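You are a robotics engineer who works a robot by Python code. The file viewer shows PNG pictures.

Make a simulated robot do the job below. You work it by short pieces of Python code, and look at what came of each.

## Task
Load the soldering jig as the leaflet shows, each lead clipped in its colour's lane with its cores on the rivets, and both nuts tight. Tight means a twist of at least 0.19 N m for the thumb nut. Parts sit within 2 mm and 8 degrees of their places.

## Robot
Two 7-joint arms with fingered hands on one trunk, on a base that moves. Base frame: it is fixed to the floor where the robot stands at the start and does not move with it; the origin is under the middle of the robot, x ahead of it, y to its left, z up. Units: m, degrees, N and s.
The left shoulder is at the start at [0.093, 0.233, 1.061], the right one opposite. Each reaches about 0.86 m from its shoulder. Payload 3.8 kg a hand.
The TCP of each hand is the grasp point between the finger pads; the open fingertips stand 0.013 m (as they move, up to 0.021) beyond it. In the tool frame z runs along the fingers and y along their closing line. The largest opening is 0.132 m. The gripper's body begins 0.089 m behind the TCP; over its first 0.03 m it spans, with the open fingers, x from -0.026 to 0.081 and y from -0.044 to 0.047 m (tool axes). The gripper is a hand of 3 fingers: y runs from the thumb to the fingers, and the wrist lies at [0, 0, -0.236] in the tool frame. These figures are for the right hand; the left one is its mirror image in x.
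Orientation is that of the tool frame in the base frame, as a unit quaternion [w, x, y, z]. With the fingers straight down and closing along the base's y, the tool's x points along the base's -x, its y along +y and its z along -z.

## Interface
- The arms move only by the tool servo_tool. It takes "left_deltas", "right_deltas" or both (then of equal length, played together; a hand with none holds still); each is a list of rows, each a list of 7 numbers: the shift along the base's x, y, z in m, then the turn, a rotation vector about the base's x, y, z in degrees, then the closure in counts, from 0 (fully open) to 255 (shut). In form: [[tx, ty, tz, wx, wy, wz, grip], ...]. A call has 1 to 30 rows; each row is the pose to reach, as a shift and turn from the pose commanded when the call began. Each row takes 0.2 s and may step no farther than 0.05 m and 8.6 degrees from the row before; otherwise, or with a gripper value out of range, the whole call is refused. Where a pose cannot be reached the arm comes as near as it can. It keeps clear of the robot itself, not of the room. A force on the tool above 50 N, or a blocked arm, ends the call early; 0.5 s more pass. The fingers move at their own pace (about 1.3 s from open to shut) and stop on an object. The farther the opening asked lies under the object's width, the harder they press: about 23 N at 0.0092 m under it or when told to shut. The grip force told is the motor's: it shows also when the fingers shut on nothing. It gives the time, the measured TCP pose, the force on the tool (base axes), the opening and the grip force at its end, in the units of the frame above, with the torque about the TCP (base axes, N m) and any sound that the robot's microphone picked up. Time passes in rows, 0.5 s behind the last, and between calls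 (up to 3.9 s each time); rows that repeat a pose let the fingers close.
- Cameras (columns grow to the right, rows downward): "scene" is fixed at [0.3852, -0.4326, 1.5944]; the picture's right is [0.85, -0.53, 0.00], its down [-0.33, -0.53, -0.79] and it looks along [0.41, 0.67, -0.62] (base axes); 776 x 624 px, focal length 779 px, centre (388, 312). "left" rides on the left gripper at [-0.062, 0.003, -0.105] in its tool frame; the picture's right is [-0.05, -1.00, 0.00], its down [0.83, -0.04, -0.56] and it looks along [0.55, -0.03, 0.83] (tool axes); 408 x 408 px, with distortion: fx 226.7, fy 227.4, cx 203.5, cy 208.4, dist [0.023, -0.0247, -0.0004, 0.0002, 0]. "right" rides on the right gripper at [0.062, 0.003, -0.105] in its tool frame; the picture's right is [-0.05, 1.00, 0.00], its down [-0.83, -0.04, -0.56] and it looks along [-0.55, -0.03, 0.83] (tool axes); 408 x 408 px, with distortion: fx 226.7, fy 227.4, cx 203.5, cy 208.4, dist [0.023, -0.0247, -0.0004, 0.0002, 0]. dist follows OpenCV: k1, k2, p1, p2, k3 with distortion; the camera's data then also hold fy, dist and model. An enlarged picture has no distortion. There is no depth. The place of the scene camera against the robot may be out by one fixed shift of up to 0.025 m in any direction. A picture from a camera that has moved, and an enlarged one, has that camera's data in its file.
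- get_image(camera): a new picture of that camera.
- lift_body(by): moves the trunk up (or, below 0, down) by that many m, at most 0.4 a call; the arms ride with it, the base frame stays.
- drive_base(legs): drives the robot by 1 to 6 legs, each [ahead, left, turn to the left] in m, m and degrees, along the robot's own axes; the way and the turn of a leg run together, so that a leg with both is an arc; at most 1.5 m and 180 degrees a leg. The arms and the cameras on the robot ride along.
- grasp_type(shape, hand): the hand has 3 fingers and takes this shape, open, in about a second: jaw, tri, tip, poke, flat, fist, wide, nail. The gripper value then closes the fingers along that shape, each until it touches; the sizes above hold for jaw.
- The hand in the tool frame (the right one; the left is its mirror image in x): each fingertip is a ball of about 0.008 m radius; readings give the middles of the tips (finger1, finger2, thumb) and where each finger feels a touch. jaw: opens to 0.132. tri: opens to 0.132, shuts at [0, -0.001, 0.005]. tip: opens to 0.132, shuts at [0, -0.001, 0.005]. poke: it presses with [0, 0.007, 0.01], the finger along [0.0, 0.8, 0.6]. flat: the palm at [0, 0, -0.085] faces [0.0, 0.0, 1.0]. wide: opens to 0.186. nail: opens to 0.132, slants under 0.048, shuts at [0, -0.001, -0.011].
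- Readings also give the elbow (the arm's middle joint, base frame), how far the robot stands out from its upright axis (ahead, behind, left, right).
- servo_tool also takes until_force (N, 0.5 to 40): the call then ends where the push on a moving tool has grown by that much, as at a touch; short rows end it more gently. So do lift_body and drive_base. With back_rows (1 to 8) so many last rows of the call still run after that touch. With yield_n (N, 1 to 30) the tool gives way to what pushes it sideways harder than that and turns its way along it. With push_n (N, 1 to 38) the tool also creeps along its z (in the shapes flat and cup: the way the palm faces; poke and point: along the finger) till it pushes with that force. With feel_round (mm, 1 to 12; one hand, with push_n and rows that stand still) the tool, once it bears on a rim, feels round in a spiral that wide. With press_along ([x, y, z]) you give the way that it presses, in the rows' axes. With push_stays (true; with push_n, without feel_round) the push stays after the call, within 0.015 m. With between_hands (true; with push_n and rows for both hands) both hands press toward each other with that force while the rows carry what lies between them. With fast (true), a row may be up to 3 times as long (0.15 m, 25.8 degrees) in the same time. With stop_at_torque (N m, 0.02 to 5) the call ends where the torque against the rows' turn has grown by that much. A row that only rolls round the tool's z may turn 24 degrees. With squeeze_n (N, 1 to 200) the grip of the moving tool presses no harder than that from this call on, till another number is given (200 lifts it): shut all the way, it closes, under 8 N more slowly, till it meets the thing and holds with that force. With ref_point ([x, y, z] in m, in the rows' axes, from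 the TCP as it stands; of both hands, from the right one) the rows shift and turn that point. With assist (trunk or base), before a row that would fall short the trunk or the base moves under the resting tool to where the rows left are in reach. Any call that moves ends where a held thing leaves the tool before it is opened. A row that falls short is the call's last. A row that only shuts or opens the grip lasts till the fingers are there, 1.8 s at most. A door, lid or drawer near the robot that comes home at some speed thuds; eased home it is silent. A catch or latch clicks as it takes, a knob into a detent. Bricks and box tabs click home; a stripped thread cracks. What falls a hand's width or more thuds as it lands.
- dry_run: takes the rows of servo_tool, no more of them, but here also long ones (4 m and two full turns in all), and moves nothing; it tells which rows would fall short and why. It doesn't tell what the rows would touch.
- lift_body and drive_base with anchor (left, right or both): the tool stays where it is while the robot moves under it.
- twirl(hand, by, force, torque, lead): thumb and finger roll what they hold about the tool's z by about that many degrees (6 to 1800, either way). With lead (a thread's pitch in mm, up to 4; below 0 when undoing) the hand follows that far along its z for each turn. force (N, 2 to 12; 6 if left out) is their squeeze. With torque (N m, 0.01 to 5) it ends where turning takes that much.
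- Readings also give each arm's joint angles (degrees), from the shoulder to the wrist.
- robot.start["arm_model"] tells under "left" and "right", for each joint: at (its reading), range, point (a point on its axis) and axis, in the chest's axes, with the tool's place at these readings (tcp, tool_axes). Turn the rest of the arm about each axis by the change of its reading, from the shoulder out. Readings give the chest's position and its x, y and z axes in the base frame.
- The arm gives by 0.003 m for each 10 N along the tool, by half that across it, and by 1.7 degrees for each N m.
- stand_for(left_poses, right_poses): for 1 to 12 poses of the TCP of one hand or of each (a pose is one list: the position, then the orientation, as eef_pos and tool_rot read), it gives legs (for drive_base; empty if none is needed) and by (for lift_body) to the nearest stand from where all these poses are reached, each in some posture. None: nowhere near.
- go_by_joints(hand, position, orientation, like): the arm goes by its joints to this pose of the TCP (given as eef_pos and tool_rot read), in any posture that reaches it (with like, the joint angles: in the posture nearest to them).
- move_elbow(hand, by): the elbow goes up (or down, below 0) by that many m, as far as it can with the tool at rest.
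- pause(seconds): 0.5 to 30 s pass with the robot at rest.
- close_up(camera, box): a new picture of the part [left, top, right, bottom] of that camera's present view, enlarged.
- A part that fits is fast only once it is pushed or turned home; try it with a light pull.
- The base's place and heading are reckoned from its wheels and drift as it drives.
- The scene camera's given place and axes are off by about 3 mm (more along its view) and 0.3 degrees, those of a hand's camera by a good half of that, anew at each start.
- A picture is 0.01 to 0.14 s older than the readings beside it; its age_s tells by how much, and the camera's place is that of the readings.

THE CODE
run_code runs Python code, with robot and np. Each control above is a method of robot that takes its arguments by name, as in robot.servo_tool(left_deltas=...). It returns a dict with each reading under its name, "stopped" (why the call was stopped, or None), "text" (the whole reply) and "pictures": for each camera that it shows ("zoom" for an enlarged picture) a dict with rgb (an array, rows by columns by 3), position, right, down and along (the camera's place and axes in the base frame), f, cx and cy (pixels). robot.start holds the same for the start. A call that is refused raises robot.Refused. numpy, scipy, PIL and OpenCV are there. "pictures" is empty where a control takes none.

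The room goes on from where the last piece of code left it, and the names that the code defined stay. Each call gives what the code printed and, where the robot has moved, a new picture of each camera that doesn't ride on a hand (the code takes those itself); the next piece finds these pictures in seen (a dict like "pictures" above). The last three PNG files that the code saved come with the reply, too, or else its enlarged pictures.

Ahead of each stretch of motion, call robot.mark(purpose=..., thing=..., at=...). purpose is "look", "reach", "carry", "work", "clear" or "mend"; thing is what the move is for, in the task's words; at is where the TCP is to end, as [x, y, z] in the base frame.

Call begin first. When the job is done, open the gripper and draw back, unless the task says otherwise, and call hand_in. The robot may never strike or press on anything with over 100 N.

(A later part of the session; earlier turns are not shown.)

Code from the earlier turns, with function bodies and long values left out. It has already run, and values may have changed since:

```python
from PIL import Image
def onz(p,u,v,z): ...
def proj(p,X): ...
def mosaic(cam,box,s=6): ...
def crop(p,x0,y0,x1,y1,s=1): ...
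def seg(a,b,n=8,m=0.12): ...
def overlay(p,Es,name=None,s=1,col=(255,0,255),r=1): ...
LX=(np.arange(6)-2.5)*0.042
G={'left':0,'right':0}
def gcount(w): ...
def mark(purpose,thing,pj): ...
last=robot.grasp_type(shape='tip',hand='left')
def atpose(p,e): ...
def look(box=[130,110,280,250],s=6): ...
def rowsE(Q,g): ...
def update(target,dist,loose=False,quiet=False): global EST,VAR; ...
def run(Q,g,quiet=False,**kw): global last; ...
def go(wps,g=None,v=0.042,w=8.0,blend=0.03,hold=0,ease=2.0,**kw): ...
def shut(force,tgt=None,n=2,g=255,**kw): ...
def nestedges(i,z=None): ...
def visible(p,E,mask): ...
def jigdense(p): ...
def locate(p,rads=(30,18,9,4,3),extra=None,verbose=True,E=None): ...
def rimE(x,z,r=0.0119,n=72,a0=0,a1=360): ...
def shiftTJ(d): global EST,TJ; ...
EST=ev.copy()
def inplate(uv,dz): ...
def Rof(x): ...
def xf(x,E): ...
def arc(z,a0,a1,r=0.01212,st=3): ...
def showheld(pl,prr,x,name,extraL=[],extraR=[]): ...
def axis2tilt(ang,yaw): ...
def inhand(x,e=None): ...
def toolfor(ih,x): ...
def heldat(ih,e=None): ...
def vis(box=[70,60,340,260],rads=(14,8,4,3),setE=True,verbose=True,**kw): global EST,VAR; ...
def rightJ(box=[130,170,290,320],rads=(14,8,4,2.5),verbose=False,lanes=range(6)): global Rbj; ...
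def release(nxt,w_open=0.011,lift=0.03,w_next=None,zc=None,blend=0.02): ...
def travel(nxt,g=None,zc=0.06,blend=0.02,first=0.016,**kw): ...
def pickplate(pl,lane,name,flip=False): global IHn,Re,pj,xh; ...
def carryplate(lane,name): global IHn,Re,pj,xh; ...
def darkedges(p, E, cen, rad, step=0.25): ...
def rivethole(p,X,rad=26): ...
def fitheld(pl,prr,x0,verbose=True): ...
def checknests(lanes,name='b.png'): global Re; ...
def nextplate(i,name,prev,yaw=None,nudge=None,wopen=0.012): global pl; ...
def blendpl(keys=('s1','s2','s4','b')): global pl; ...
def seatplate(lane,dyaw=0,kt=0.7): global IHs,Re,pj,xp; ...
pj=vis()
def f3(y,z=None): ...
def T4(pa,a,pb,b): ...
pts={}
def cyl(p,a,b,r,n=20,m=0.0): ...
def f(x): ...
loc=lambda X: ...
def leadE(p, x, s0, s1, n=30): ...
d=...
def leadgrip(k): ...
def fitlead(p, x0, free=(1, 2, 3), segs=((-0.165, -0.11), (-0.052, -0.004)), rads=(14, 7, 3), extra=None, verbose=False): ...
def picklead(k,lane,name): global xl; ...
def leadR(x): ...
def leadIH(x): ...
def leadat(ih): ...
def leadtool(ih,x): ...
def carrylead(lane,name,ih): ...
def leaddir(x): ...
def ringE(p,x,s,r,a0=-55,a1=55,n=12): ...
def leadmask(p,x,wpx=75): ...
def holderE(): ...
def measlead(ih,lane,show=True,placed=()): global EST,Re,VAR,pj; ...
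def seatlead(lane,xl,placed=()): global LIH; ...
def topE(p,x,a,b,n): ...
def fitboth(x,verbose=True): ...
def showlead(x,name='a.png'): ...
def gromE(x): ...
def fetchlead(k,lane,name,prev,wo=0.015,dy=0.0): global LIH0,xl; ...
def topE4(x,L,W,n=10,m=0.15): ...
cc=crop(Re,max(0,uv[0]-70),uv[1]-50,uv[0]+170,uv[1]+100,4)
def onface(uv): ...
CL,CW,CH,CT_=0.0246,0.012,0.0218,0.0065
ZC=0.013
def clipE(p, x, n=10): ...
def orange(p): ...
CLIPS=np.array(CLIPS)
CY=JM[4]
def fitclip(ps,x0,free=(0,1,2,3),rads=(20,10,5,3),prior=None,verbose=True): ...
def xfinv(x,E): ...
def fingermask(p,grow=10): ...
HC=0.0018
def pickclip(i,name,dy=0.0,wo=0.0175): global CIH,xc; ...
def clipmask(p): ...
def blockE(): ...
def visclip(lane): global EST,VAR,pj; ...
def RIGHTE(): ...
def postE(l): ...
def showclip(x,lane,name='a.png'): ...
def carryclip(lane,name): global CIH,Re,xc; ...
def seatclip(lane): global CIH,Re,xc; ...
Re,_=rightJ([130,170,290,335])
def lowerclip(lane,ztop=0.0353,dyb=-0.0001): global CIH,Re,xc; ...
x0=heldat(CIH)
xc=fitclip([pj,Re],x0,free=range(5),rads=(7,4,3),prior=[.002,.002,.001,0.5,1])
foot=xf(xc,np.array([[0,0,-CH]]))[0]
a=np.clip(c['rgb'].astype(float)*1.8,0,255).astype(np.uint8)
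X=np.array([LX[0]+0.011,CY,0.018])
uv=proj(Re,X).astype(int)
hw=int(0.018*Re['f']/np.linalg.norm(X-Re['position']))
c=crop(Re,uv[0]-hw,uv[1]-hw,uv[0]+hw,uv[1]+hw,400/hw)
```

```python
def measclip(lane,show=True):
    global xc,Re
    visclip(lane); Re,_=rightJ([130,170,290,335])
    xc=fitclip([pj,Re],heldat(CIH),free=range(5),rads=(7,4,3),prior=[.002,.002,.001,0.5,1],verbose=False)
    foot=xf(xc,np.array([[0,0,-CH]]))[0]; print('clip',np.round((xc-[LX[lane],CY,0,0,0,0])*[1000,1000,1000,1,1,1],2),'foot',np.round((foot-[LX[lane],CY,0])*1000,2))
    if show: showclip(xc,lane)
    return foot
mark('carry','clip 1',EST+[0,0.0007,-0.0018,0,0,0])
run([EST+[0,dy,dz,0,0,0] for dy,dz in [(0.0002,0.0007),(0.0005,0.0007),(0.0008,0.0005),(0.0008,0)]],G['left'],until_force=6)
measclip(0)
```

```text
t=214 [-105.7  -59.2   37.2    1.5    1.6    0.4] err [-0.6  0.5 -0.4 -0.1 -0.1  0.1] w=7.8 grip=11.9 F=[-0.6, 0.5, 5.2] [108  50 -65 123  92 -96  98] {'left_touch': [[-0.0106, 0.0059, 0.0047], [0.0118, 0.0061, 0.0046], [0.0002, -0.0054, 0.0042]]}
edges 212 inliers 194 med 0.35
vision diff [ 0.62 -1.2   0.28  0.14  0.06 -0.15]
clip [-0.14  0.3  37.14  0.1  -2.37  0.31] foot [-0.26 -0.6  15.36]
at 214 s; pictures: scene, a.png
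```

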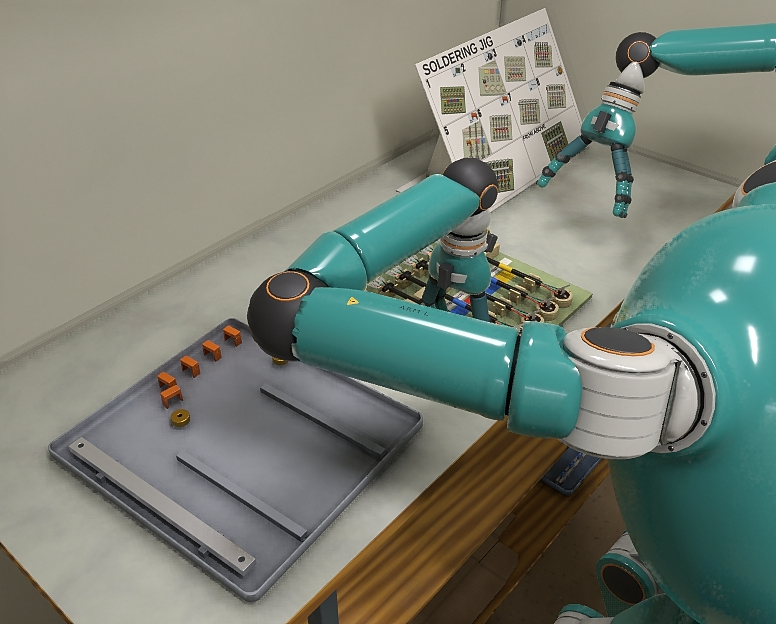

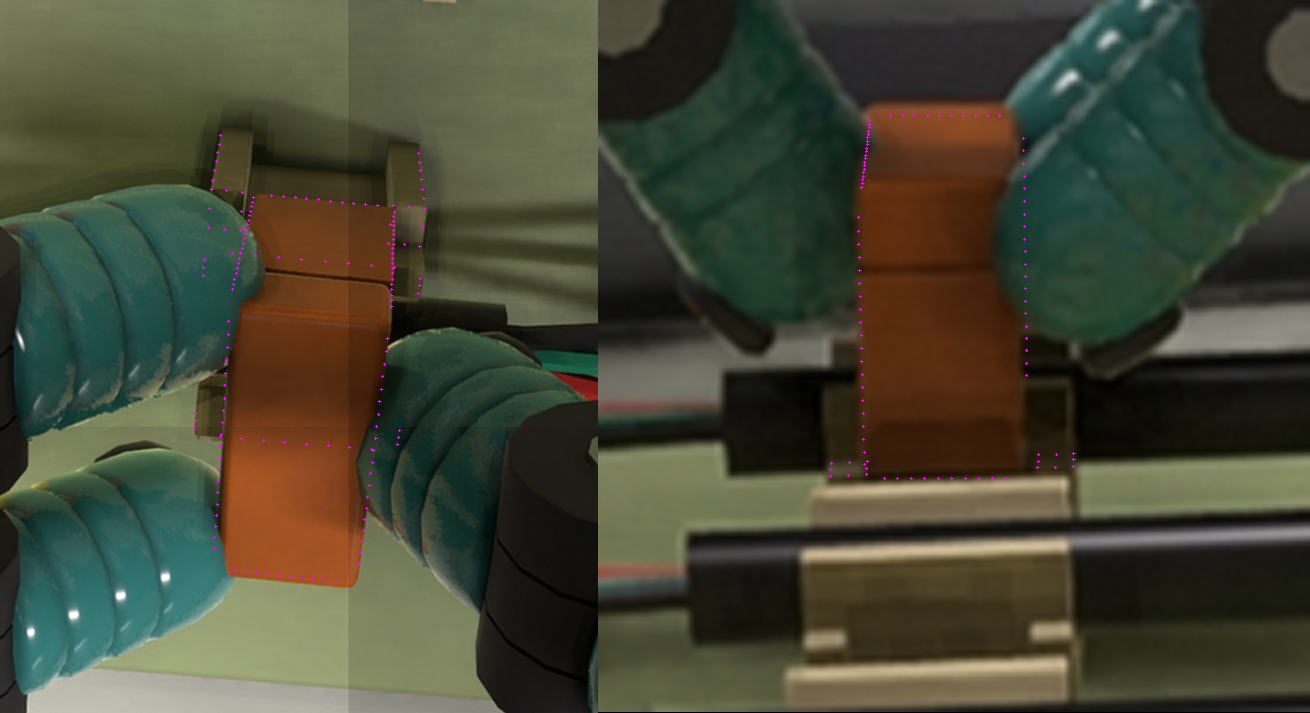

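```python
uv=proj(pj,np.array([LX[1],CY,0.016])).astype(int); print(uv,pj['rgb'].shape)
c=crop(pj,uv[0]-220,max(0,uv[1]-260),uv[0]+220,uv[1]+260,2)
Image.fromarray(np.clip(c['rgb'].astype(float)*1.8,0,255).astype(np.uint8)).save('a.png')
uv=proj(pj,np.array([LX[0]+0.012,CY,0.014])).astype(int); c=crop(pj,uv[0]-130,uv[1]-100,uv[0]+130,uv[1]+110,4)
Image.fromarray(np.clip(c['rgb'].astype(float)*2.2,0,255).astype(np.uint8)).save('b.png')
X=np.array([LX[5]+0.011,CY,0.012]); uv=proj(Re,X).astype(int); hw=int(0.018*Re['f']/np.linalg.norm(X-Re['position'])); c=crop(Re,uv[0]-hw,uv[1]-hw,uv[0]+hw,uv[1]+hw,400/hw)
Image.fromarray(np.clip(c['rgb'].astype(float)*1.3,0,255).astype(np.uint8)).rotate(180).save('c.png')
```

```text
[1160  630] (1560, 2220, 3)
at 214 s; pictures: a.png, b.png, c.png
```

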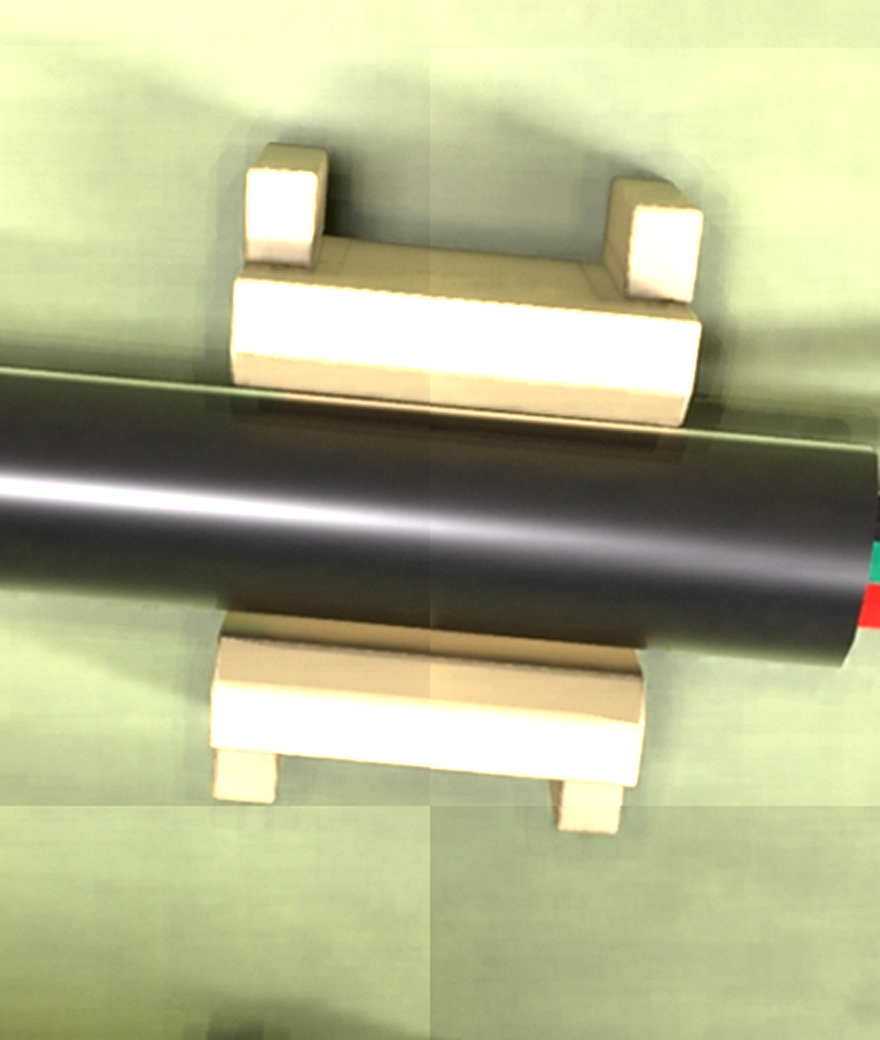

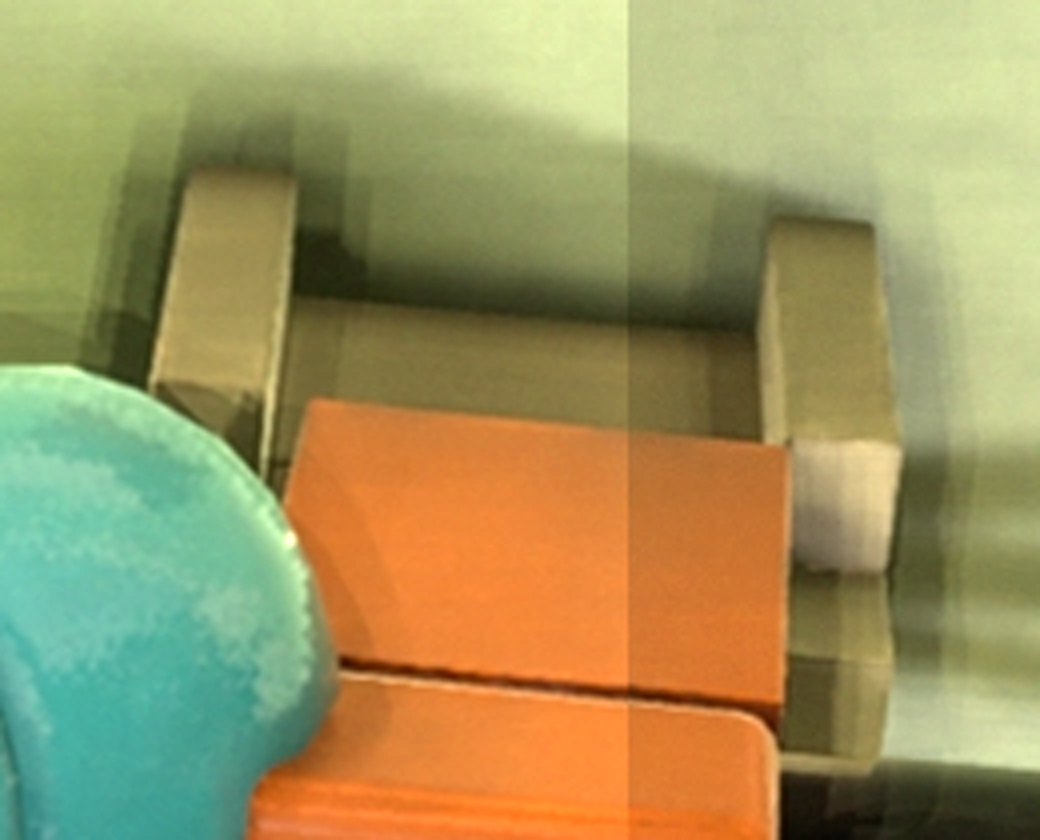

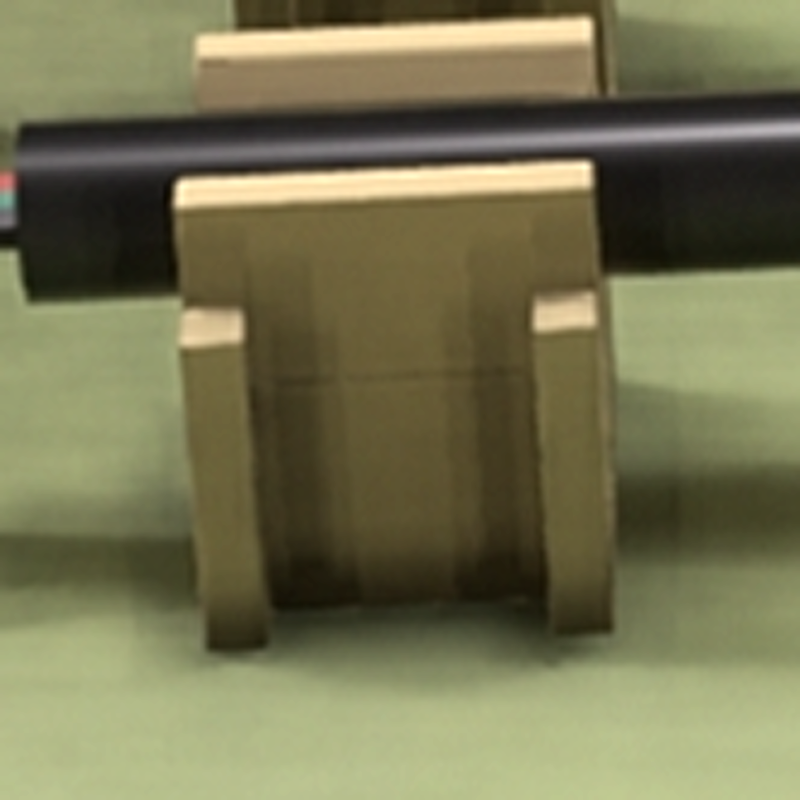

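```python
mark('carry','clip 1',EST+[0,0.0007,-0.0018,0,0,0])
run([EST+[0,dy,dz,0,0,0] for dy,dz in [(0.0001,0.001),(0.0004,0.0012),(0.0007,0.001),(0.0007,0.0005),(0.0007,0)]],G['left'])
measclip(0)
```

```text
t=215 [-105.1  -59.7   37.3    1.6    1.6    0.3] err [-0.3 -0.4 -1.6 -0.2 -0.1  0.2] w=7.6 grip=12.1 F=[1.1, 0.6, 1.0] [108  50 -65 123  92 -96  98] {'left_touch': [[-0.011, 0.0054, 0.0045], [0.0119, 0.0067, 0.0037], [0.0008, -0.0072, 0.005]]}
edges 198 inliers 180 med 0.35
vision diff [-0.18 -0.11 -1.68  0.03 -0.04 -0.03]
clip [-0.2   0.72 35.51  0.27 -1.59  0.34] foot [-0.33  0.12 13.72]
at 215 s; pictures: scene, a.png
```

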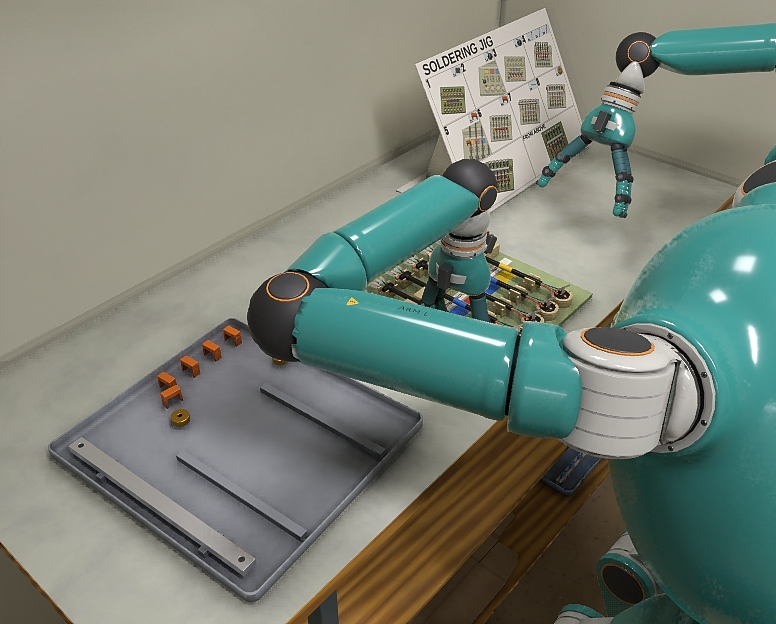

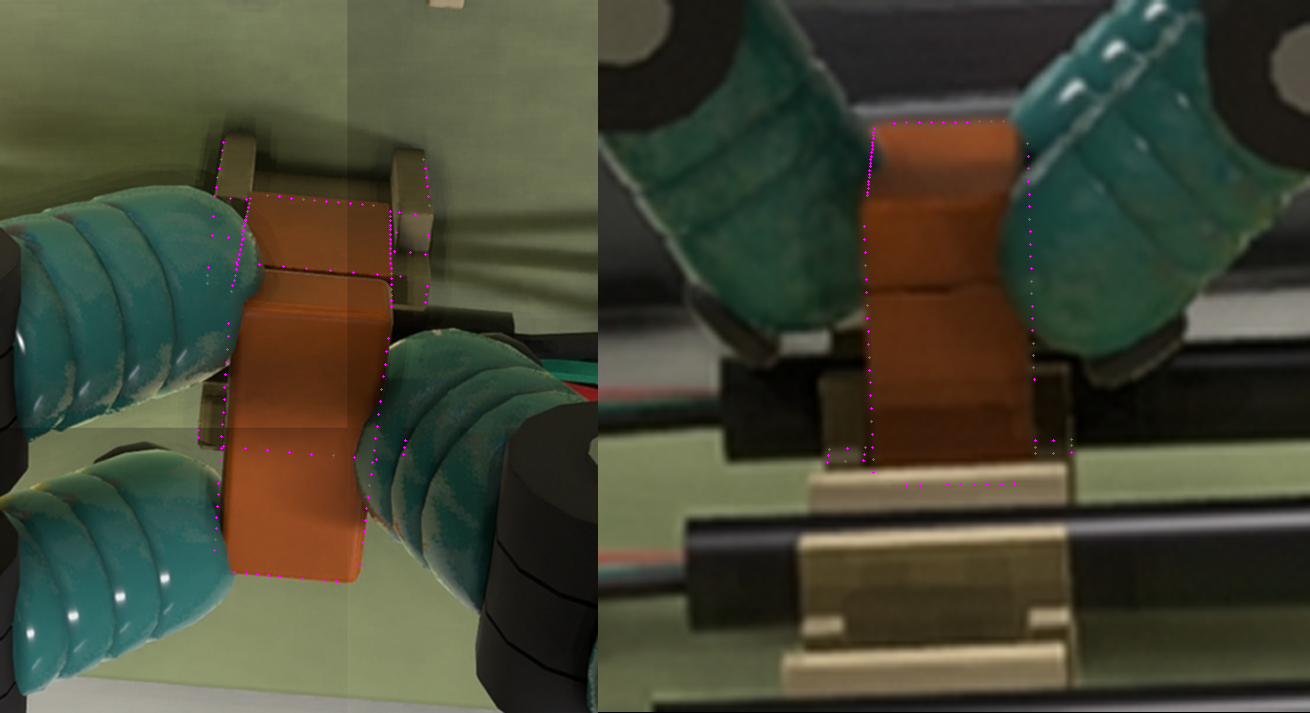

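```python
e=EST.copy(); up=np.r_[LX[0],CY,0.049,0,0,0]
mark('work','clip 1',up)
Q=np.vstack([e,e,e+(up-e)*[0,0,0.15,0,0,0],e+(up-e)*[0.3,0.3,0.5,0.3,0.3,0.3],e+(up-e)*0.85,up])
run(Q,gcount(0.0165))
visclip(0); Re,_=rightJ([130,170,290,335])
xc=fitclip([pj,Re],np.array([LX[0],CY,0.032,0,0,0]),free=range(5),rads=(30,20,12,7,4,3),prior=[.002,.002,.004,1,2],verbose=True); print(np.round((xc-[LX[0],CY,0,0,0,0])*[1000,1000,1000,1,1,1],2)); showclip(xc,0)
```

```text
t=217 [-104.9  -61.3   48.9   -0.1   -0.     0.1] err [ 0.6  0.7 -0.6 -0.2 -0.   0.2] w=14.8 grip=0.1 F=[0.4, -0.7, 0.9] [109  50 -64 122  95 -97  96] {}
edges 213 inliers 191 med 0.37
vision diff [-0.16  0.29 -0.09  0.07  0.12  0.02]
edges 146 inliers 95 med 0.63
[ 0.04 -0.   28.34  0.16  0.    0.  ]
at 217 s; pictures: scene, a.png
```

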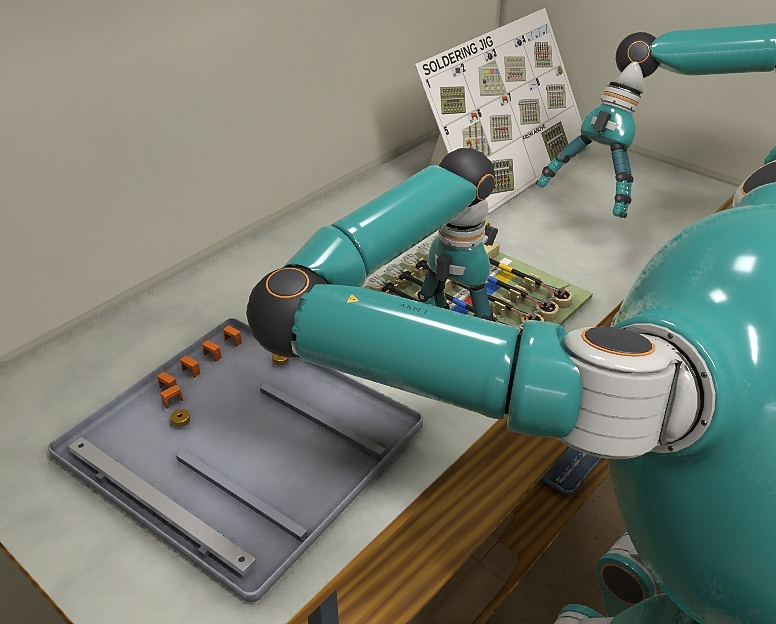

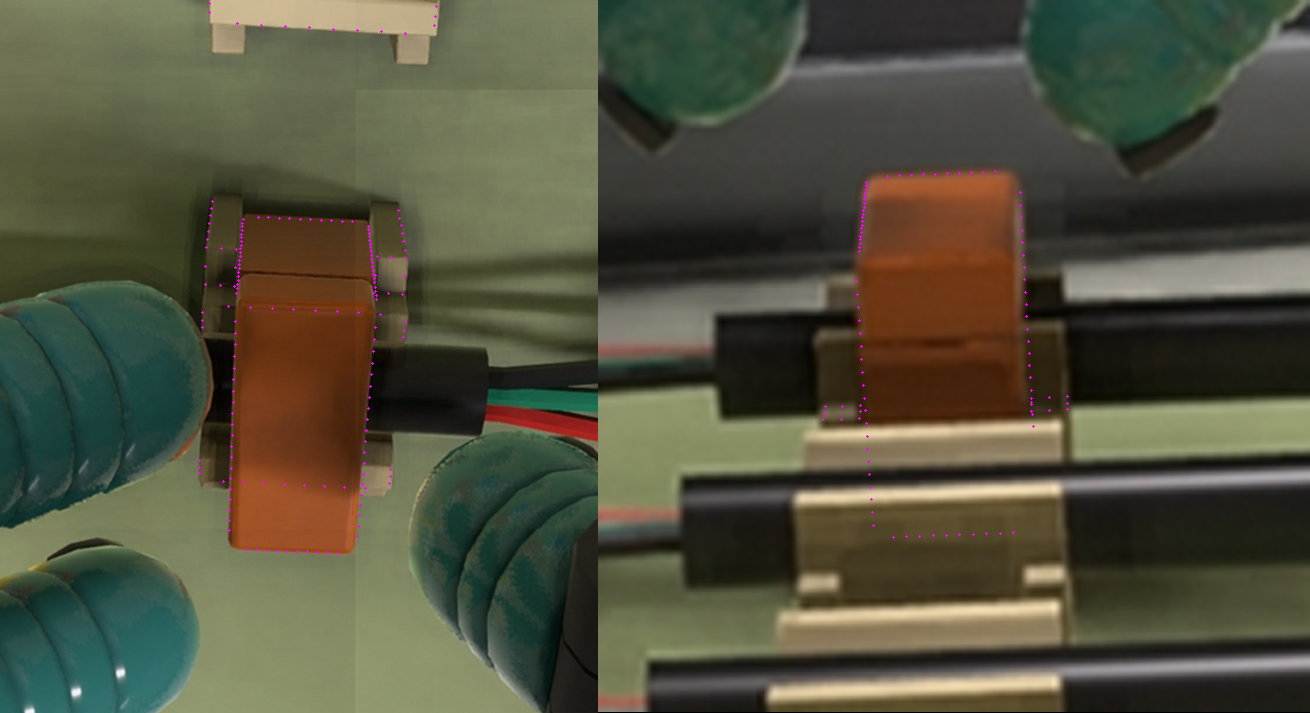

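```python
print(last['text'][:300]); print([k for k in last if k not in robot.start])
m=mosaic('scene',[415,5,590,200],6); Image.fromarray(m['rgb']).save('a.png')
m=mosaic('right',[200,0,408,408],3); Image.fromarray(m['rgb']).rotate(180).save('b.png')
```

```text
time_s: 216.8
left_eef_pos: [0.9513, 0.2307, 0.8813]
left_tool_rot: [-0.002, -0.132, 0.991, -0.001]
left_force: [0.4, -0.7, 0.9]
left_moment: [0.0, 0.02, -0.05]
left_grip_width: 0.0148
left_grasp_force: 0.1
left_shape: tip
left_fingertips: [[-0.0123, 0.0153, 0.0058], [0.0124, 0.0155, 0.0046], [0.0, 
["left joints allow a turn about the tool's z of"]
at 217 s; pictures: a.png, b.png
```

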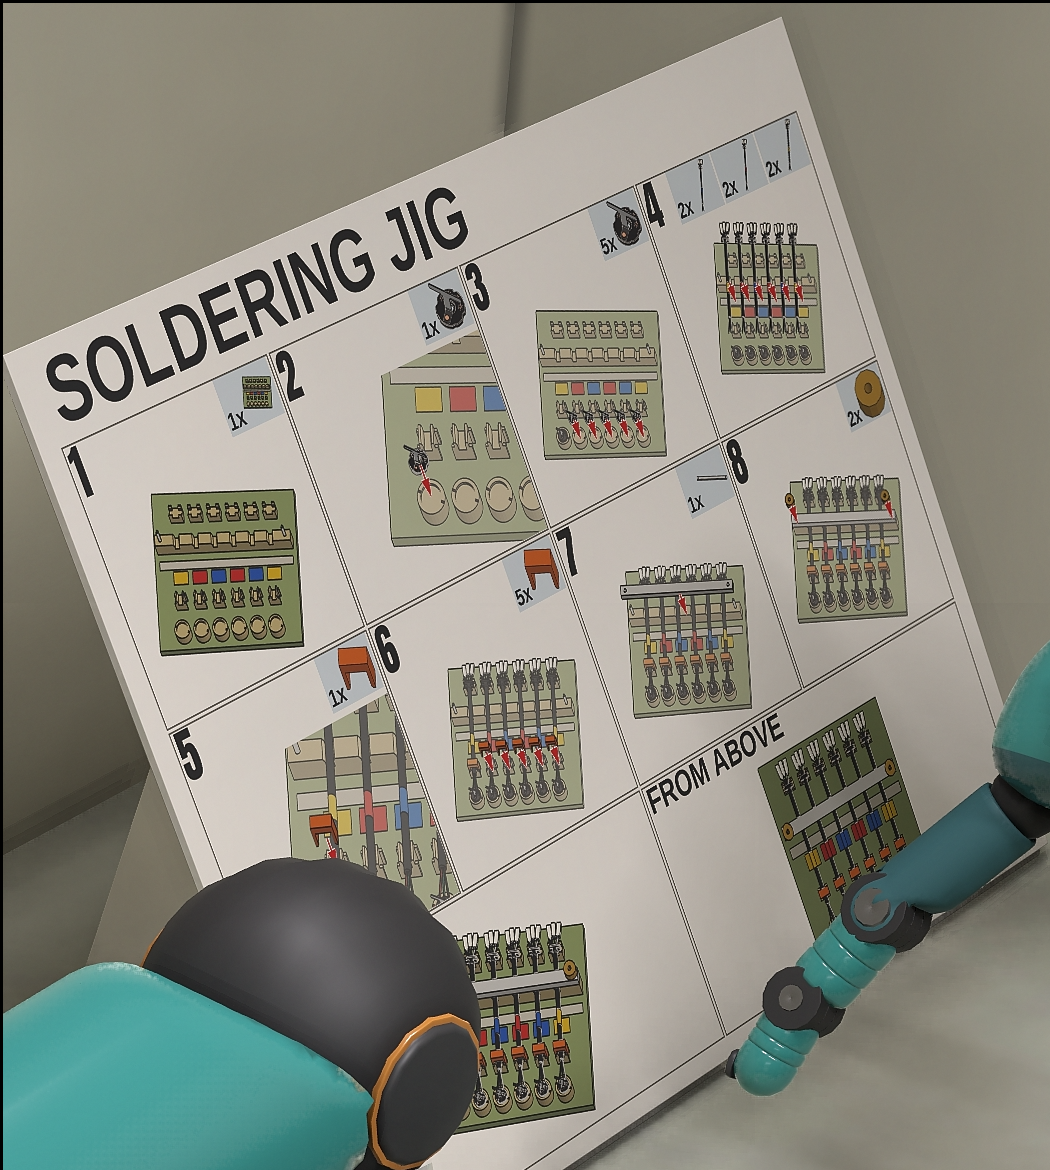

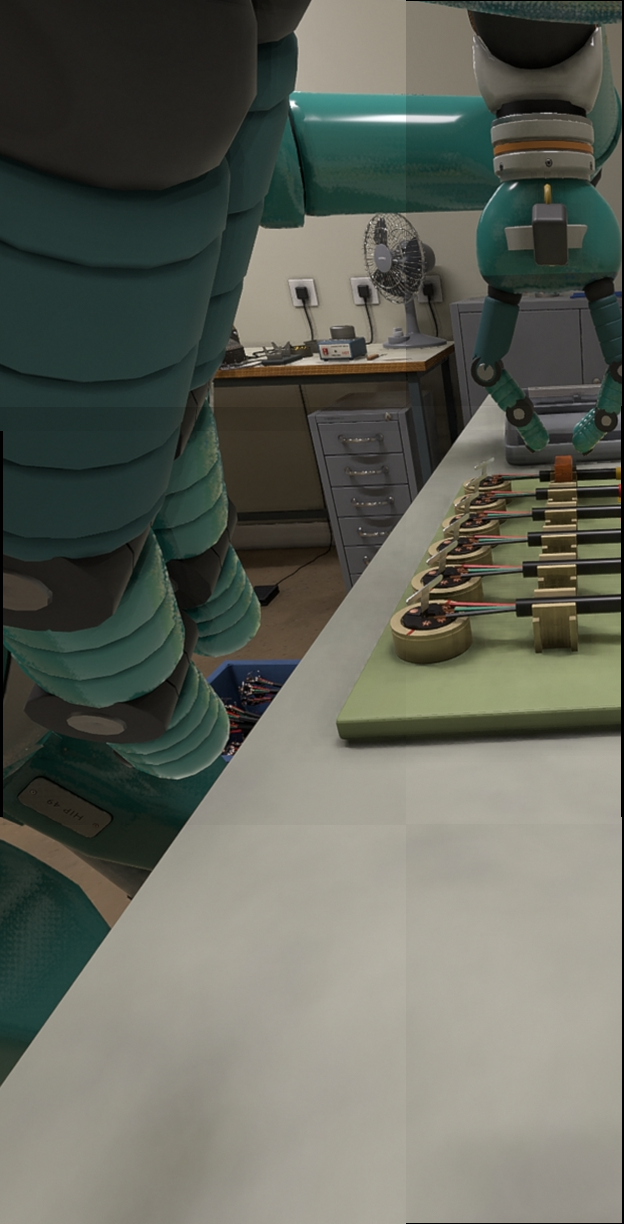

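```python
e=np.r_[LX[0],CY+0.0003,0,0,0,0]; mark('work','clip 1',e+[0,0,0.039,0,0,0])
Q=np.array([e+[0,0,z,0,0,0] for z in (0.048,0.046,0.0435,0.0415,0.040,0.0385,0.037,0.036,0.035)])
run(Q,255,until_force=15)
print([l for l in last['text'].split('\n') if 'sound' in l or 'stop' in l or 'click' in l], last['left_fingertips'])
visclip(0); Re,_=rightJ([130,170,290,335])
xc=fitclip([pj,Re],np.array([LX[0],CY,0.028,0,0,0]),free=(2,),rads=(12,7,4,3),verbose=True); print(np.round((xc-[LX[0],CY,0,0,0,0])*[1000,1000,1000,1,1,1],2)); showclip(xc,0)
```

```text
t=219 [-104.3  -59.2   41.    -0.1   -0.2   -0.1] err [ 0.7  1.9  6.  -0.1 -0.2 -0.1] w=0.3 grip=11.8 F=[0.1, 0.6, 1.0] [108  50 -64 122  94 -96  95] {'stopped': "stopped in row 9 (left hand): the force on the tool changed by as much as was asked; the commanded pose now lies on the row's line, as far along as the tool got", 'heard': 'snap', 'stopped in row 9 (left hand)': "the force on the tool changed by as much as was asked; the commanded pose now lies on the row's line, as far along as the tool got"}
["stopped in row 9 (left hand): the force on the tool changed by as much as was asked; the commanded pose now lies on the row's line, as far along as the tool got"] [[-0.0123, 0.0022, 0.0043], [0.0116, 0.0032, 0.0036], [-0.0001, -0.0033, 0.003]]
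edges 205 inliers 188 med 0.34
vision diff [-0.12 -0.46  0.41  0.15  0.07 -0.13]
edges 87 inliers 55 med 0.68
[ 0.    0.   26.87  0.    0.    0.  ]
at 219 s; pictures: scene, a.png
```

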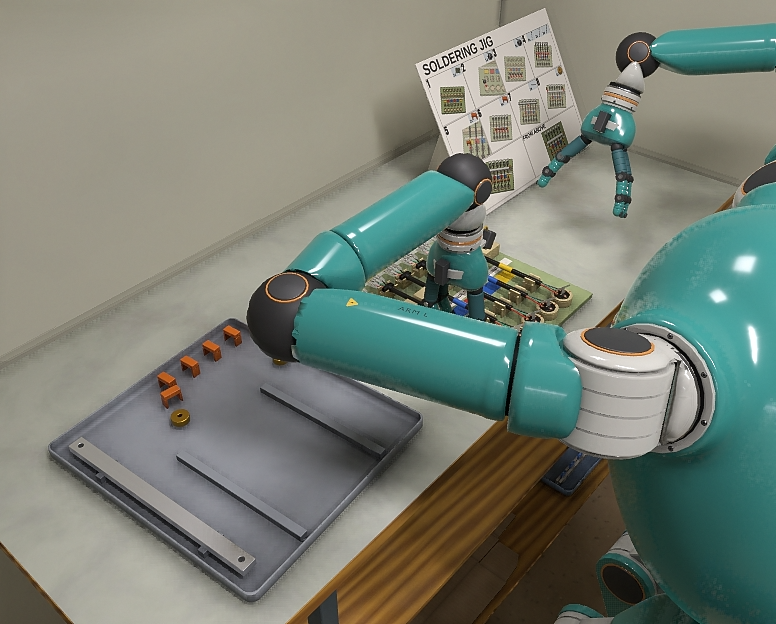

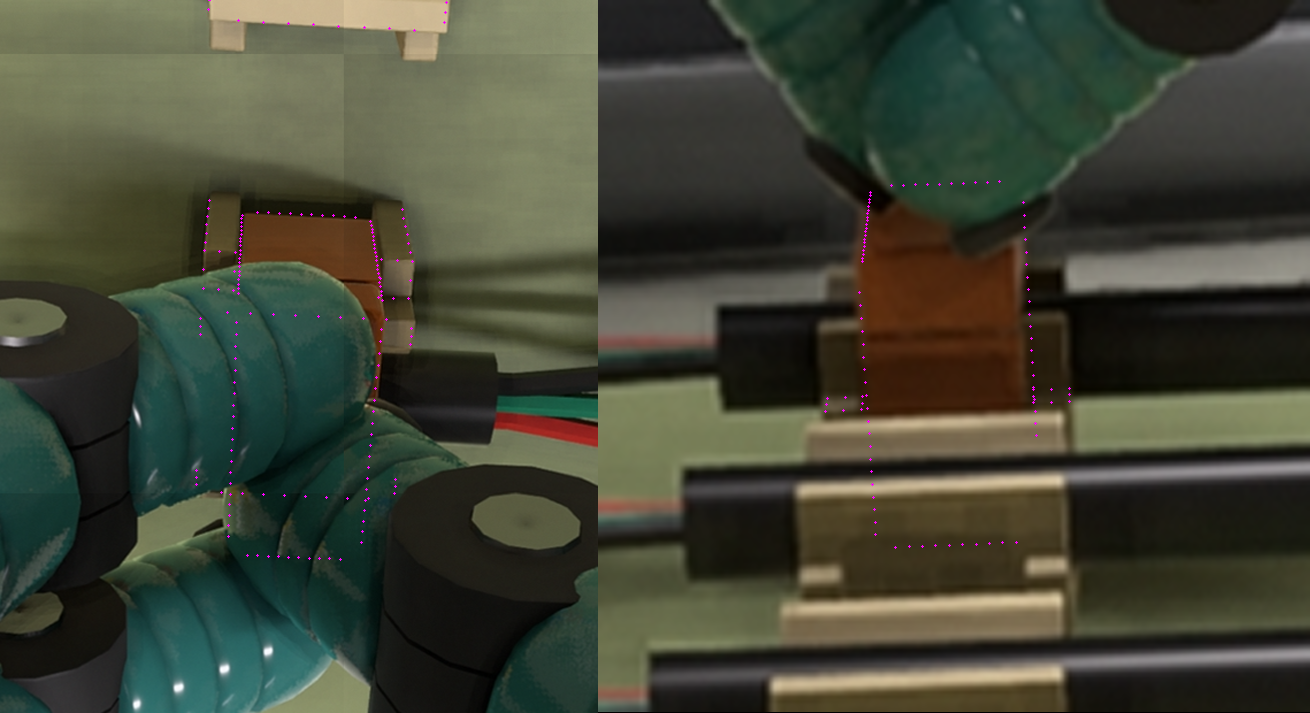

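```python
visclip(0)
hov=np.r_[CLIPS[2][:2],0.042,-85.5,0,0]; mark('reach','clip 2',hov)
travel(hov,g=lambda Q:[255]+[gcount(0.0175)]*(len(Q)-1),zc=0.07)
p=look([100,60,320,280]); x=fitclip([p],CLIPS[2]); print('clip',np.round(x*[1000,1000,1000,1,1,1],1),'HC',HC,'ZC',ZC); overlay(p,[clipE(p,x)],'b.png')
```

```text
edges 203 inliers 184 med 0.34
vision diff [-0.01  0.01 -0.02  0.   -0.02 -0.02]
t=223 [-419.2  195.2   42.3  -85.7    0.1   -0.1] err [ 0.1 -0.8  0.3 -0.2  0.1 -0.1] w=17.0 grip=0.0 F=[0.2, 0.2, 0.2] [102  64 -60  57  86 -97 -70] {}
edges 100 inliers 76 med 0.61
clip [-420.1  196.5   15.5   94.1    0.     0. ] HC 0.0018 ZC 0.013
at 223 s; pictures: scene, b.png
```

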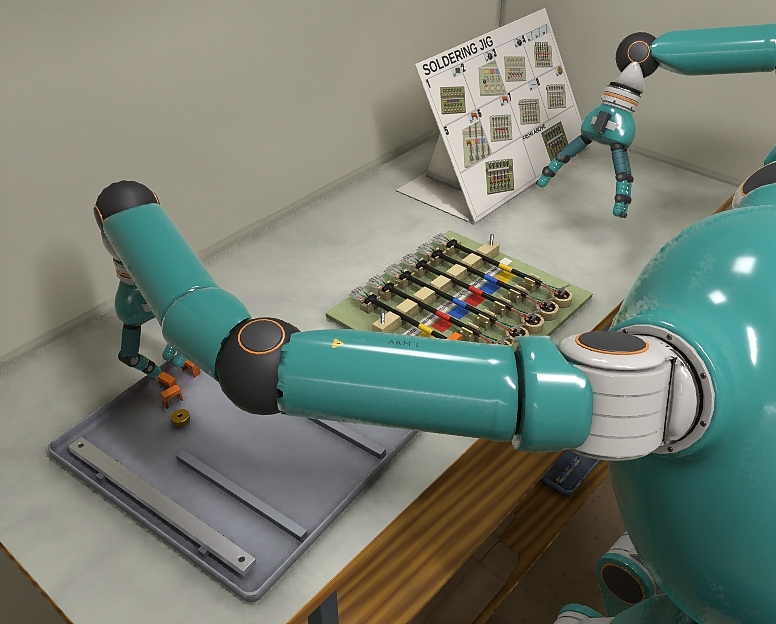

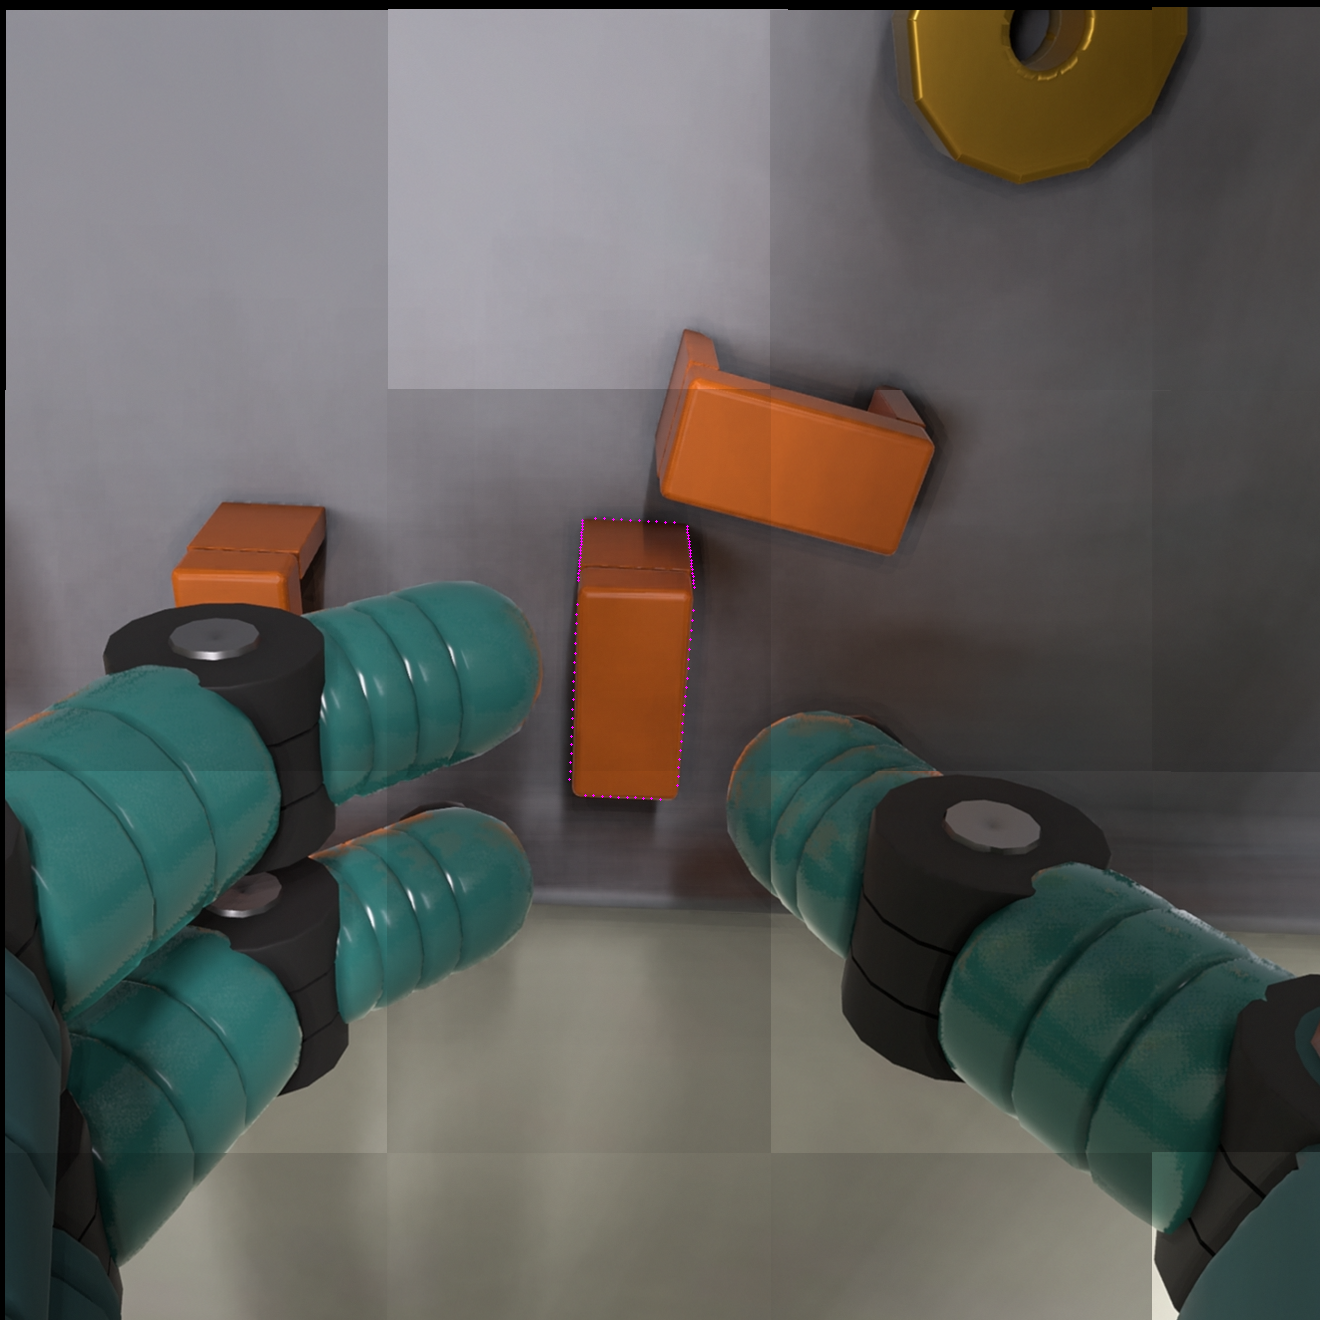

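```python
c1=np.array(CLIPS[1],float); print(c1)
def topE(x,n=12):
    l,w=CL/2-0.0003,CW/2-0.0003
    return xf(x,np.vstack([seg((-l,w,0),(l,w,0),n*2,0.08),seg((-l,-w,0),(l,-w,0),n*2,0.08)]))
pts=[onz(p,uv,0.0145) for uv in [(693,378),(935,445),(895,555),(662,493)]]; pts=np.array(pts); print(np.round(pts*1000,1))
cc=pts.mean(0); d=(pts[0]-pts[1]+pts[3]-pts[2]); print(np.round(cc*1000,1),np.degrees(np.arctan2(d[1],d[0])))
C1=np.r_[cc[:2],ZC,np.degrees(np.arctan2(d[1],d[0])),0,0]
ok=pickclip(2,'clip 2')
```

```text
[-0.432   0.1697  0.013  -4.7304  0.      0.    ]
Traceback (most recent call last):
  File "code106", line 5, in <module>
    pts=[onz(p,uv,0.0145) for uv in [(693,378),(935,445),(895,555),(662,493)]]; pts=np.array(pts); print(np.round(pts*1000,1))
         ~~~^^^^^^^^^^^^^
TypeError: onz() missing 1 required positional argument: 'z'
at 223 s; pictures: none, as the robot has not moved
```

```python
pts=[onz(p,*uv,0.0145) for uv in [(693,378),(935,445),(895,555),(662,493)]]; pts=np.array(pts); print(np.round(pts*1000,1))
cc=pts.mean(0); d=(pts[0]-pts[1]+pts[3]-pts[2]); print(np.round(cc*1000,1),np.degrees(np.arctan2(d[1],d[0])))
C1=np.r_[cc[:2],ZC,np.degrees(np.arctan2(d[1],d[0])),0,0]
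ok=pickclip(2,'clip 2')
```

```text
[[-421.8  163.1   14.5]
 [-445.9  166.2   14.5]
 [-444.7  177.4   14.5]
 [-420.4  174.2   14.5]]
[-433.2  170.2   14.5] -7.502040540421333
edges 97 inliers 76 med 0.59
clip [-420.1  196.5   15.3   94.1    0.     0. ]
t=224 [-420.2  196.4   14.9  -85.7    0.    -0. ] err [-0.8 -1.  -2.   0.1  0.1 -0. ] w=17.0 grip=0.1 F=[0.4, 0.2, 0.4] [100  63 -62  56  86 -93 -70] {}
t=225 [-420.   196.3   15.1  -85.7    0.1   -0.1] err [ 0.6 -0.4  0.4  0.   0.2 -0.2] w=7.5 grip=12.2 F=[-0.2, 0.7, -0.4] [100  63 -62  56  86 -93 -70] {'left_mean force': [-0.01, 0.11, 0.34], 'left_touch': [[-0.0115, 0.0062, 0.0052], [0.0117, 0.0058, 0.0061], [-0.0002, -0.0055, 0.0044]]}
in hand [ 0.51 -0.56  0.92] 0.05
at 225 s; pictures: scene, b.png
```

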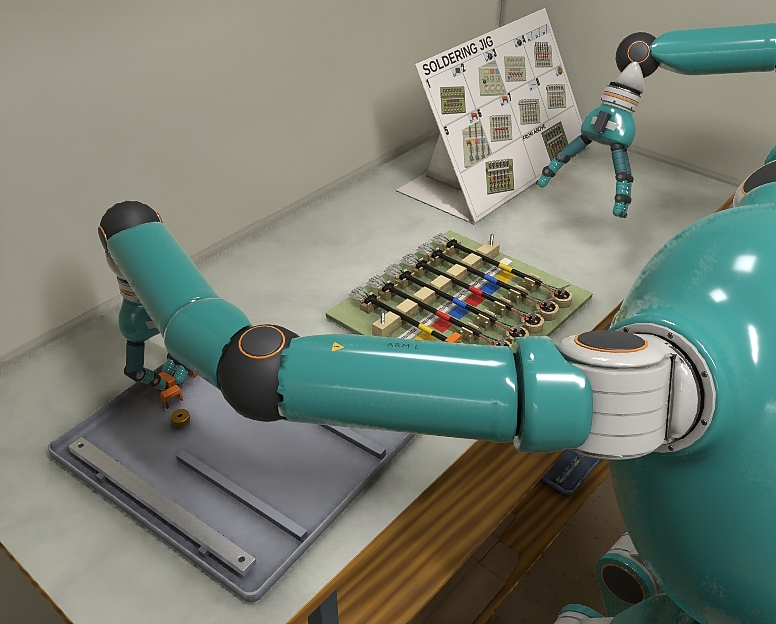

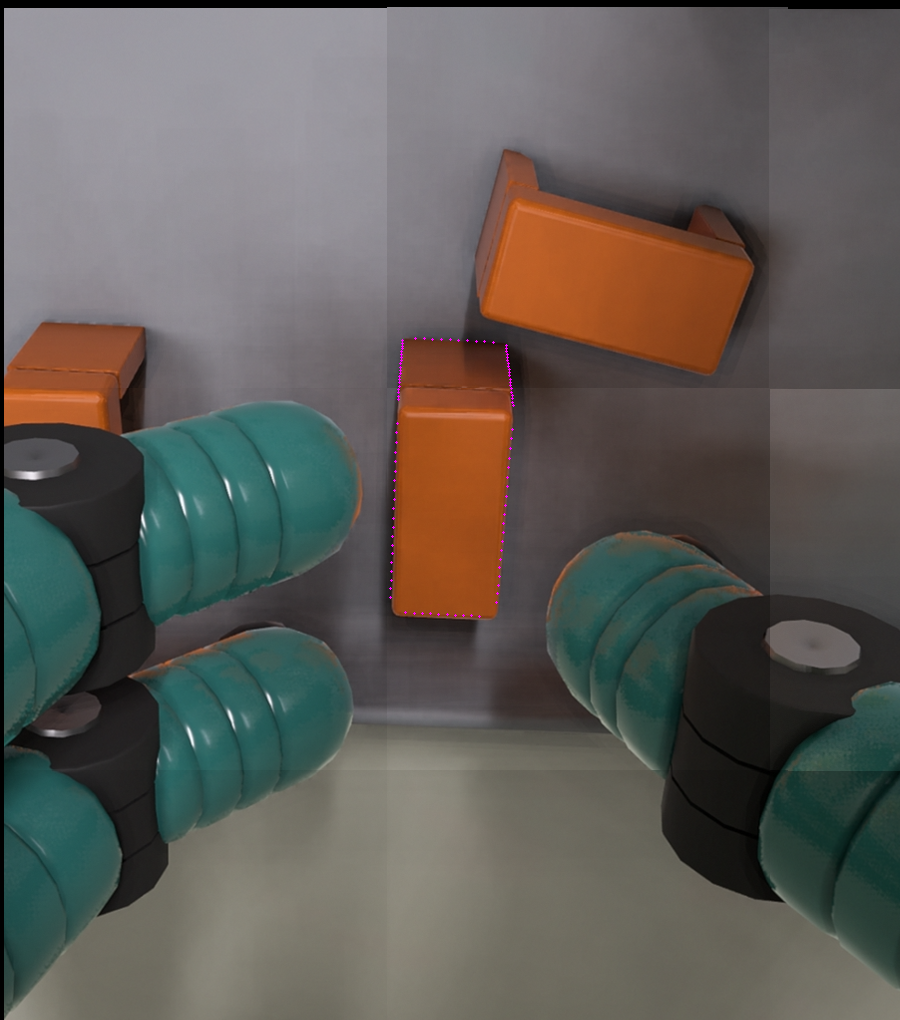

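```python
CLIPS[1]=C1.copy()
def carryclip(lane,name):
    global xc,Re,CIH
    e3=EST[3]; EST[3]=0; hov=toolfor(CIH,(LX[lane],CY,0.048,0)); EST[3]=e3; mark('carry',name,hov)
    travel(hov,zc=0.078)
    visclip(lane); Re,_=rightJ([130,170,290,335])
    xc=fitclip([pj,Re],heldat(CIH),free=range(5),rads=(12,7,4,3),prior=[.002,.002,.002,1,2]); CIH=inhand(xc)
    print('clip',np.round((xc-[LX[lane],CY,0,0,0,0])*[1000,1000,1000,1,1,1],2),'in hand',np.round(CIH[0]*1000,2)); showclip(xc,lane)
carryclip(1,'clip 2')
```

```text
t=229 [-62.3 -62.   48.   -0.5  -0.2   0.2] err [ 0.2 -1.3 -1.1 -0.4 -0.3  0.1] w=7.4 grip=12.1 F=[0.7, -0.4, -1.6] [111  43 -65 117  94 -97  98] {'left_touch': [[-0.0113, 0.0063, 0.005], [0.0116, 0.0058, 0.0043], [-0.0005, -0.0061, 0.0034]]}
edges 224 inliers 197 med 0.3
vision diff [-0.66  0.36  0.19  0.15 -0.02 -0.22]
edges 93 inliers 73 med 0.24
clip [-0.53 -0.98 47.43 -0.47 -2.34 -0.12] in hand [ 0.51 -0.72  0.74]
at 229 s; pictures: scene, a.png
```

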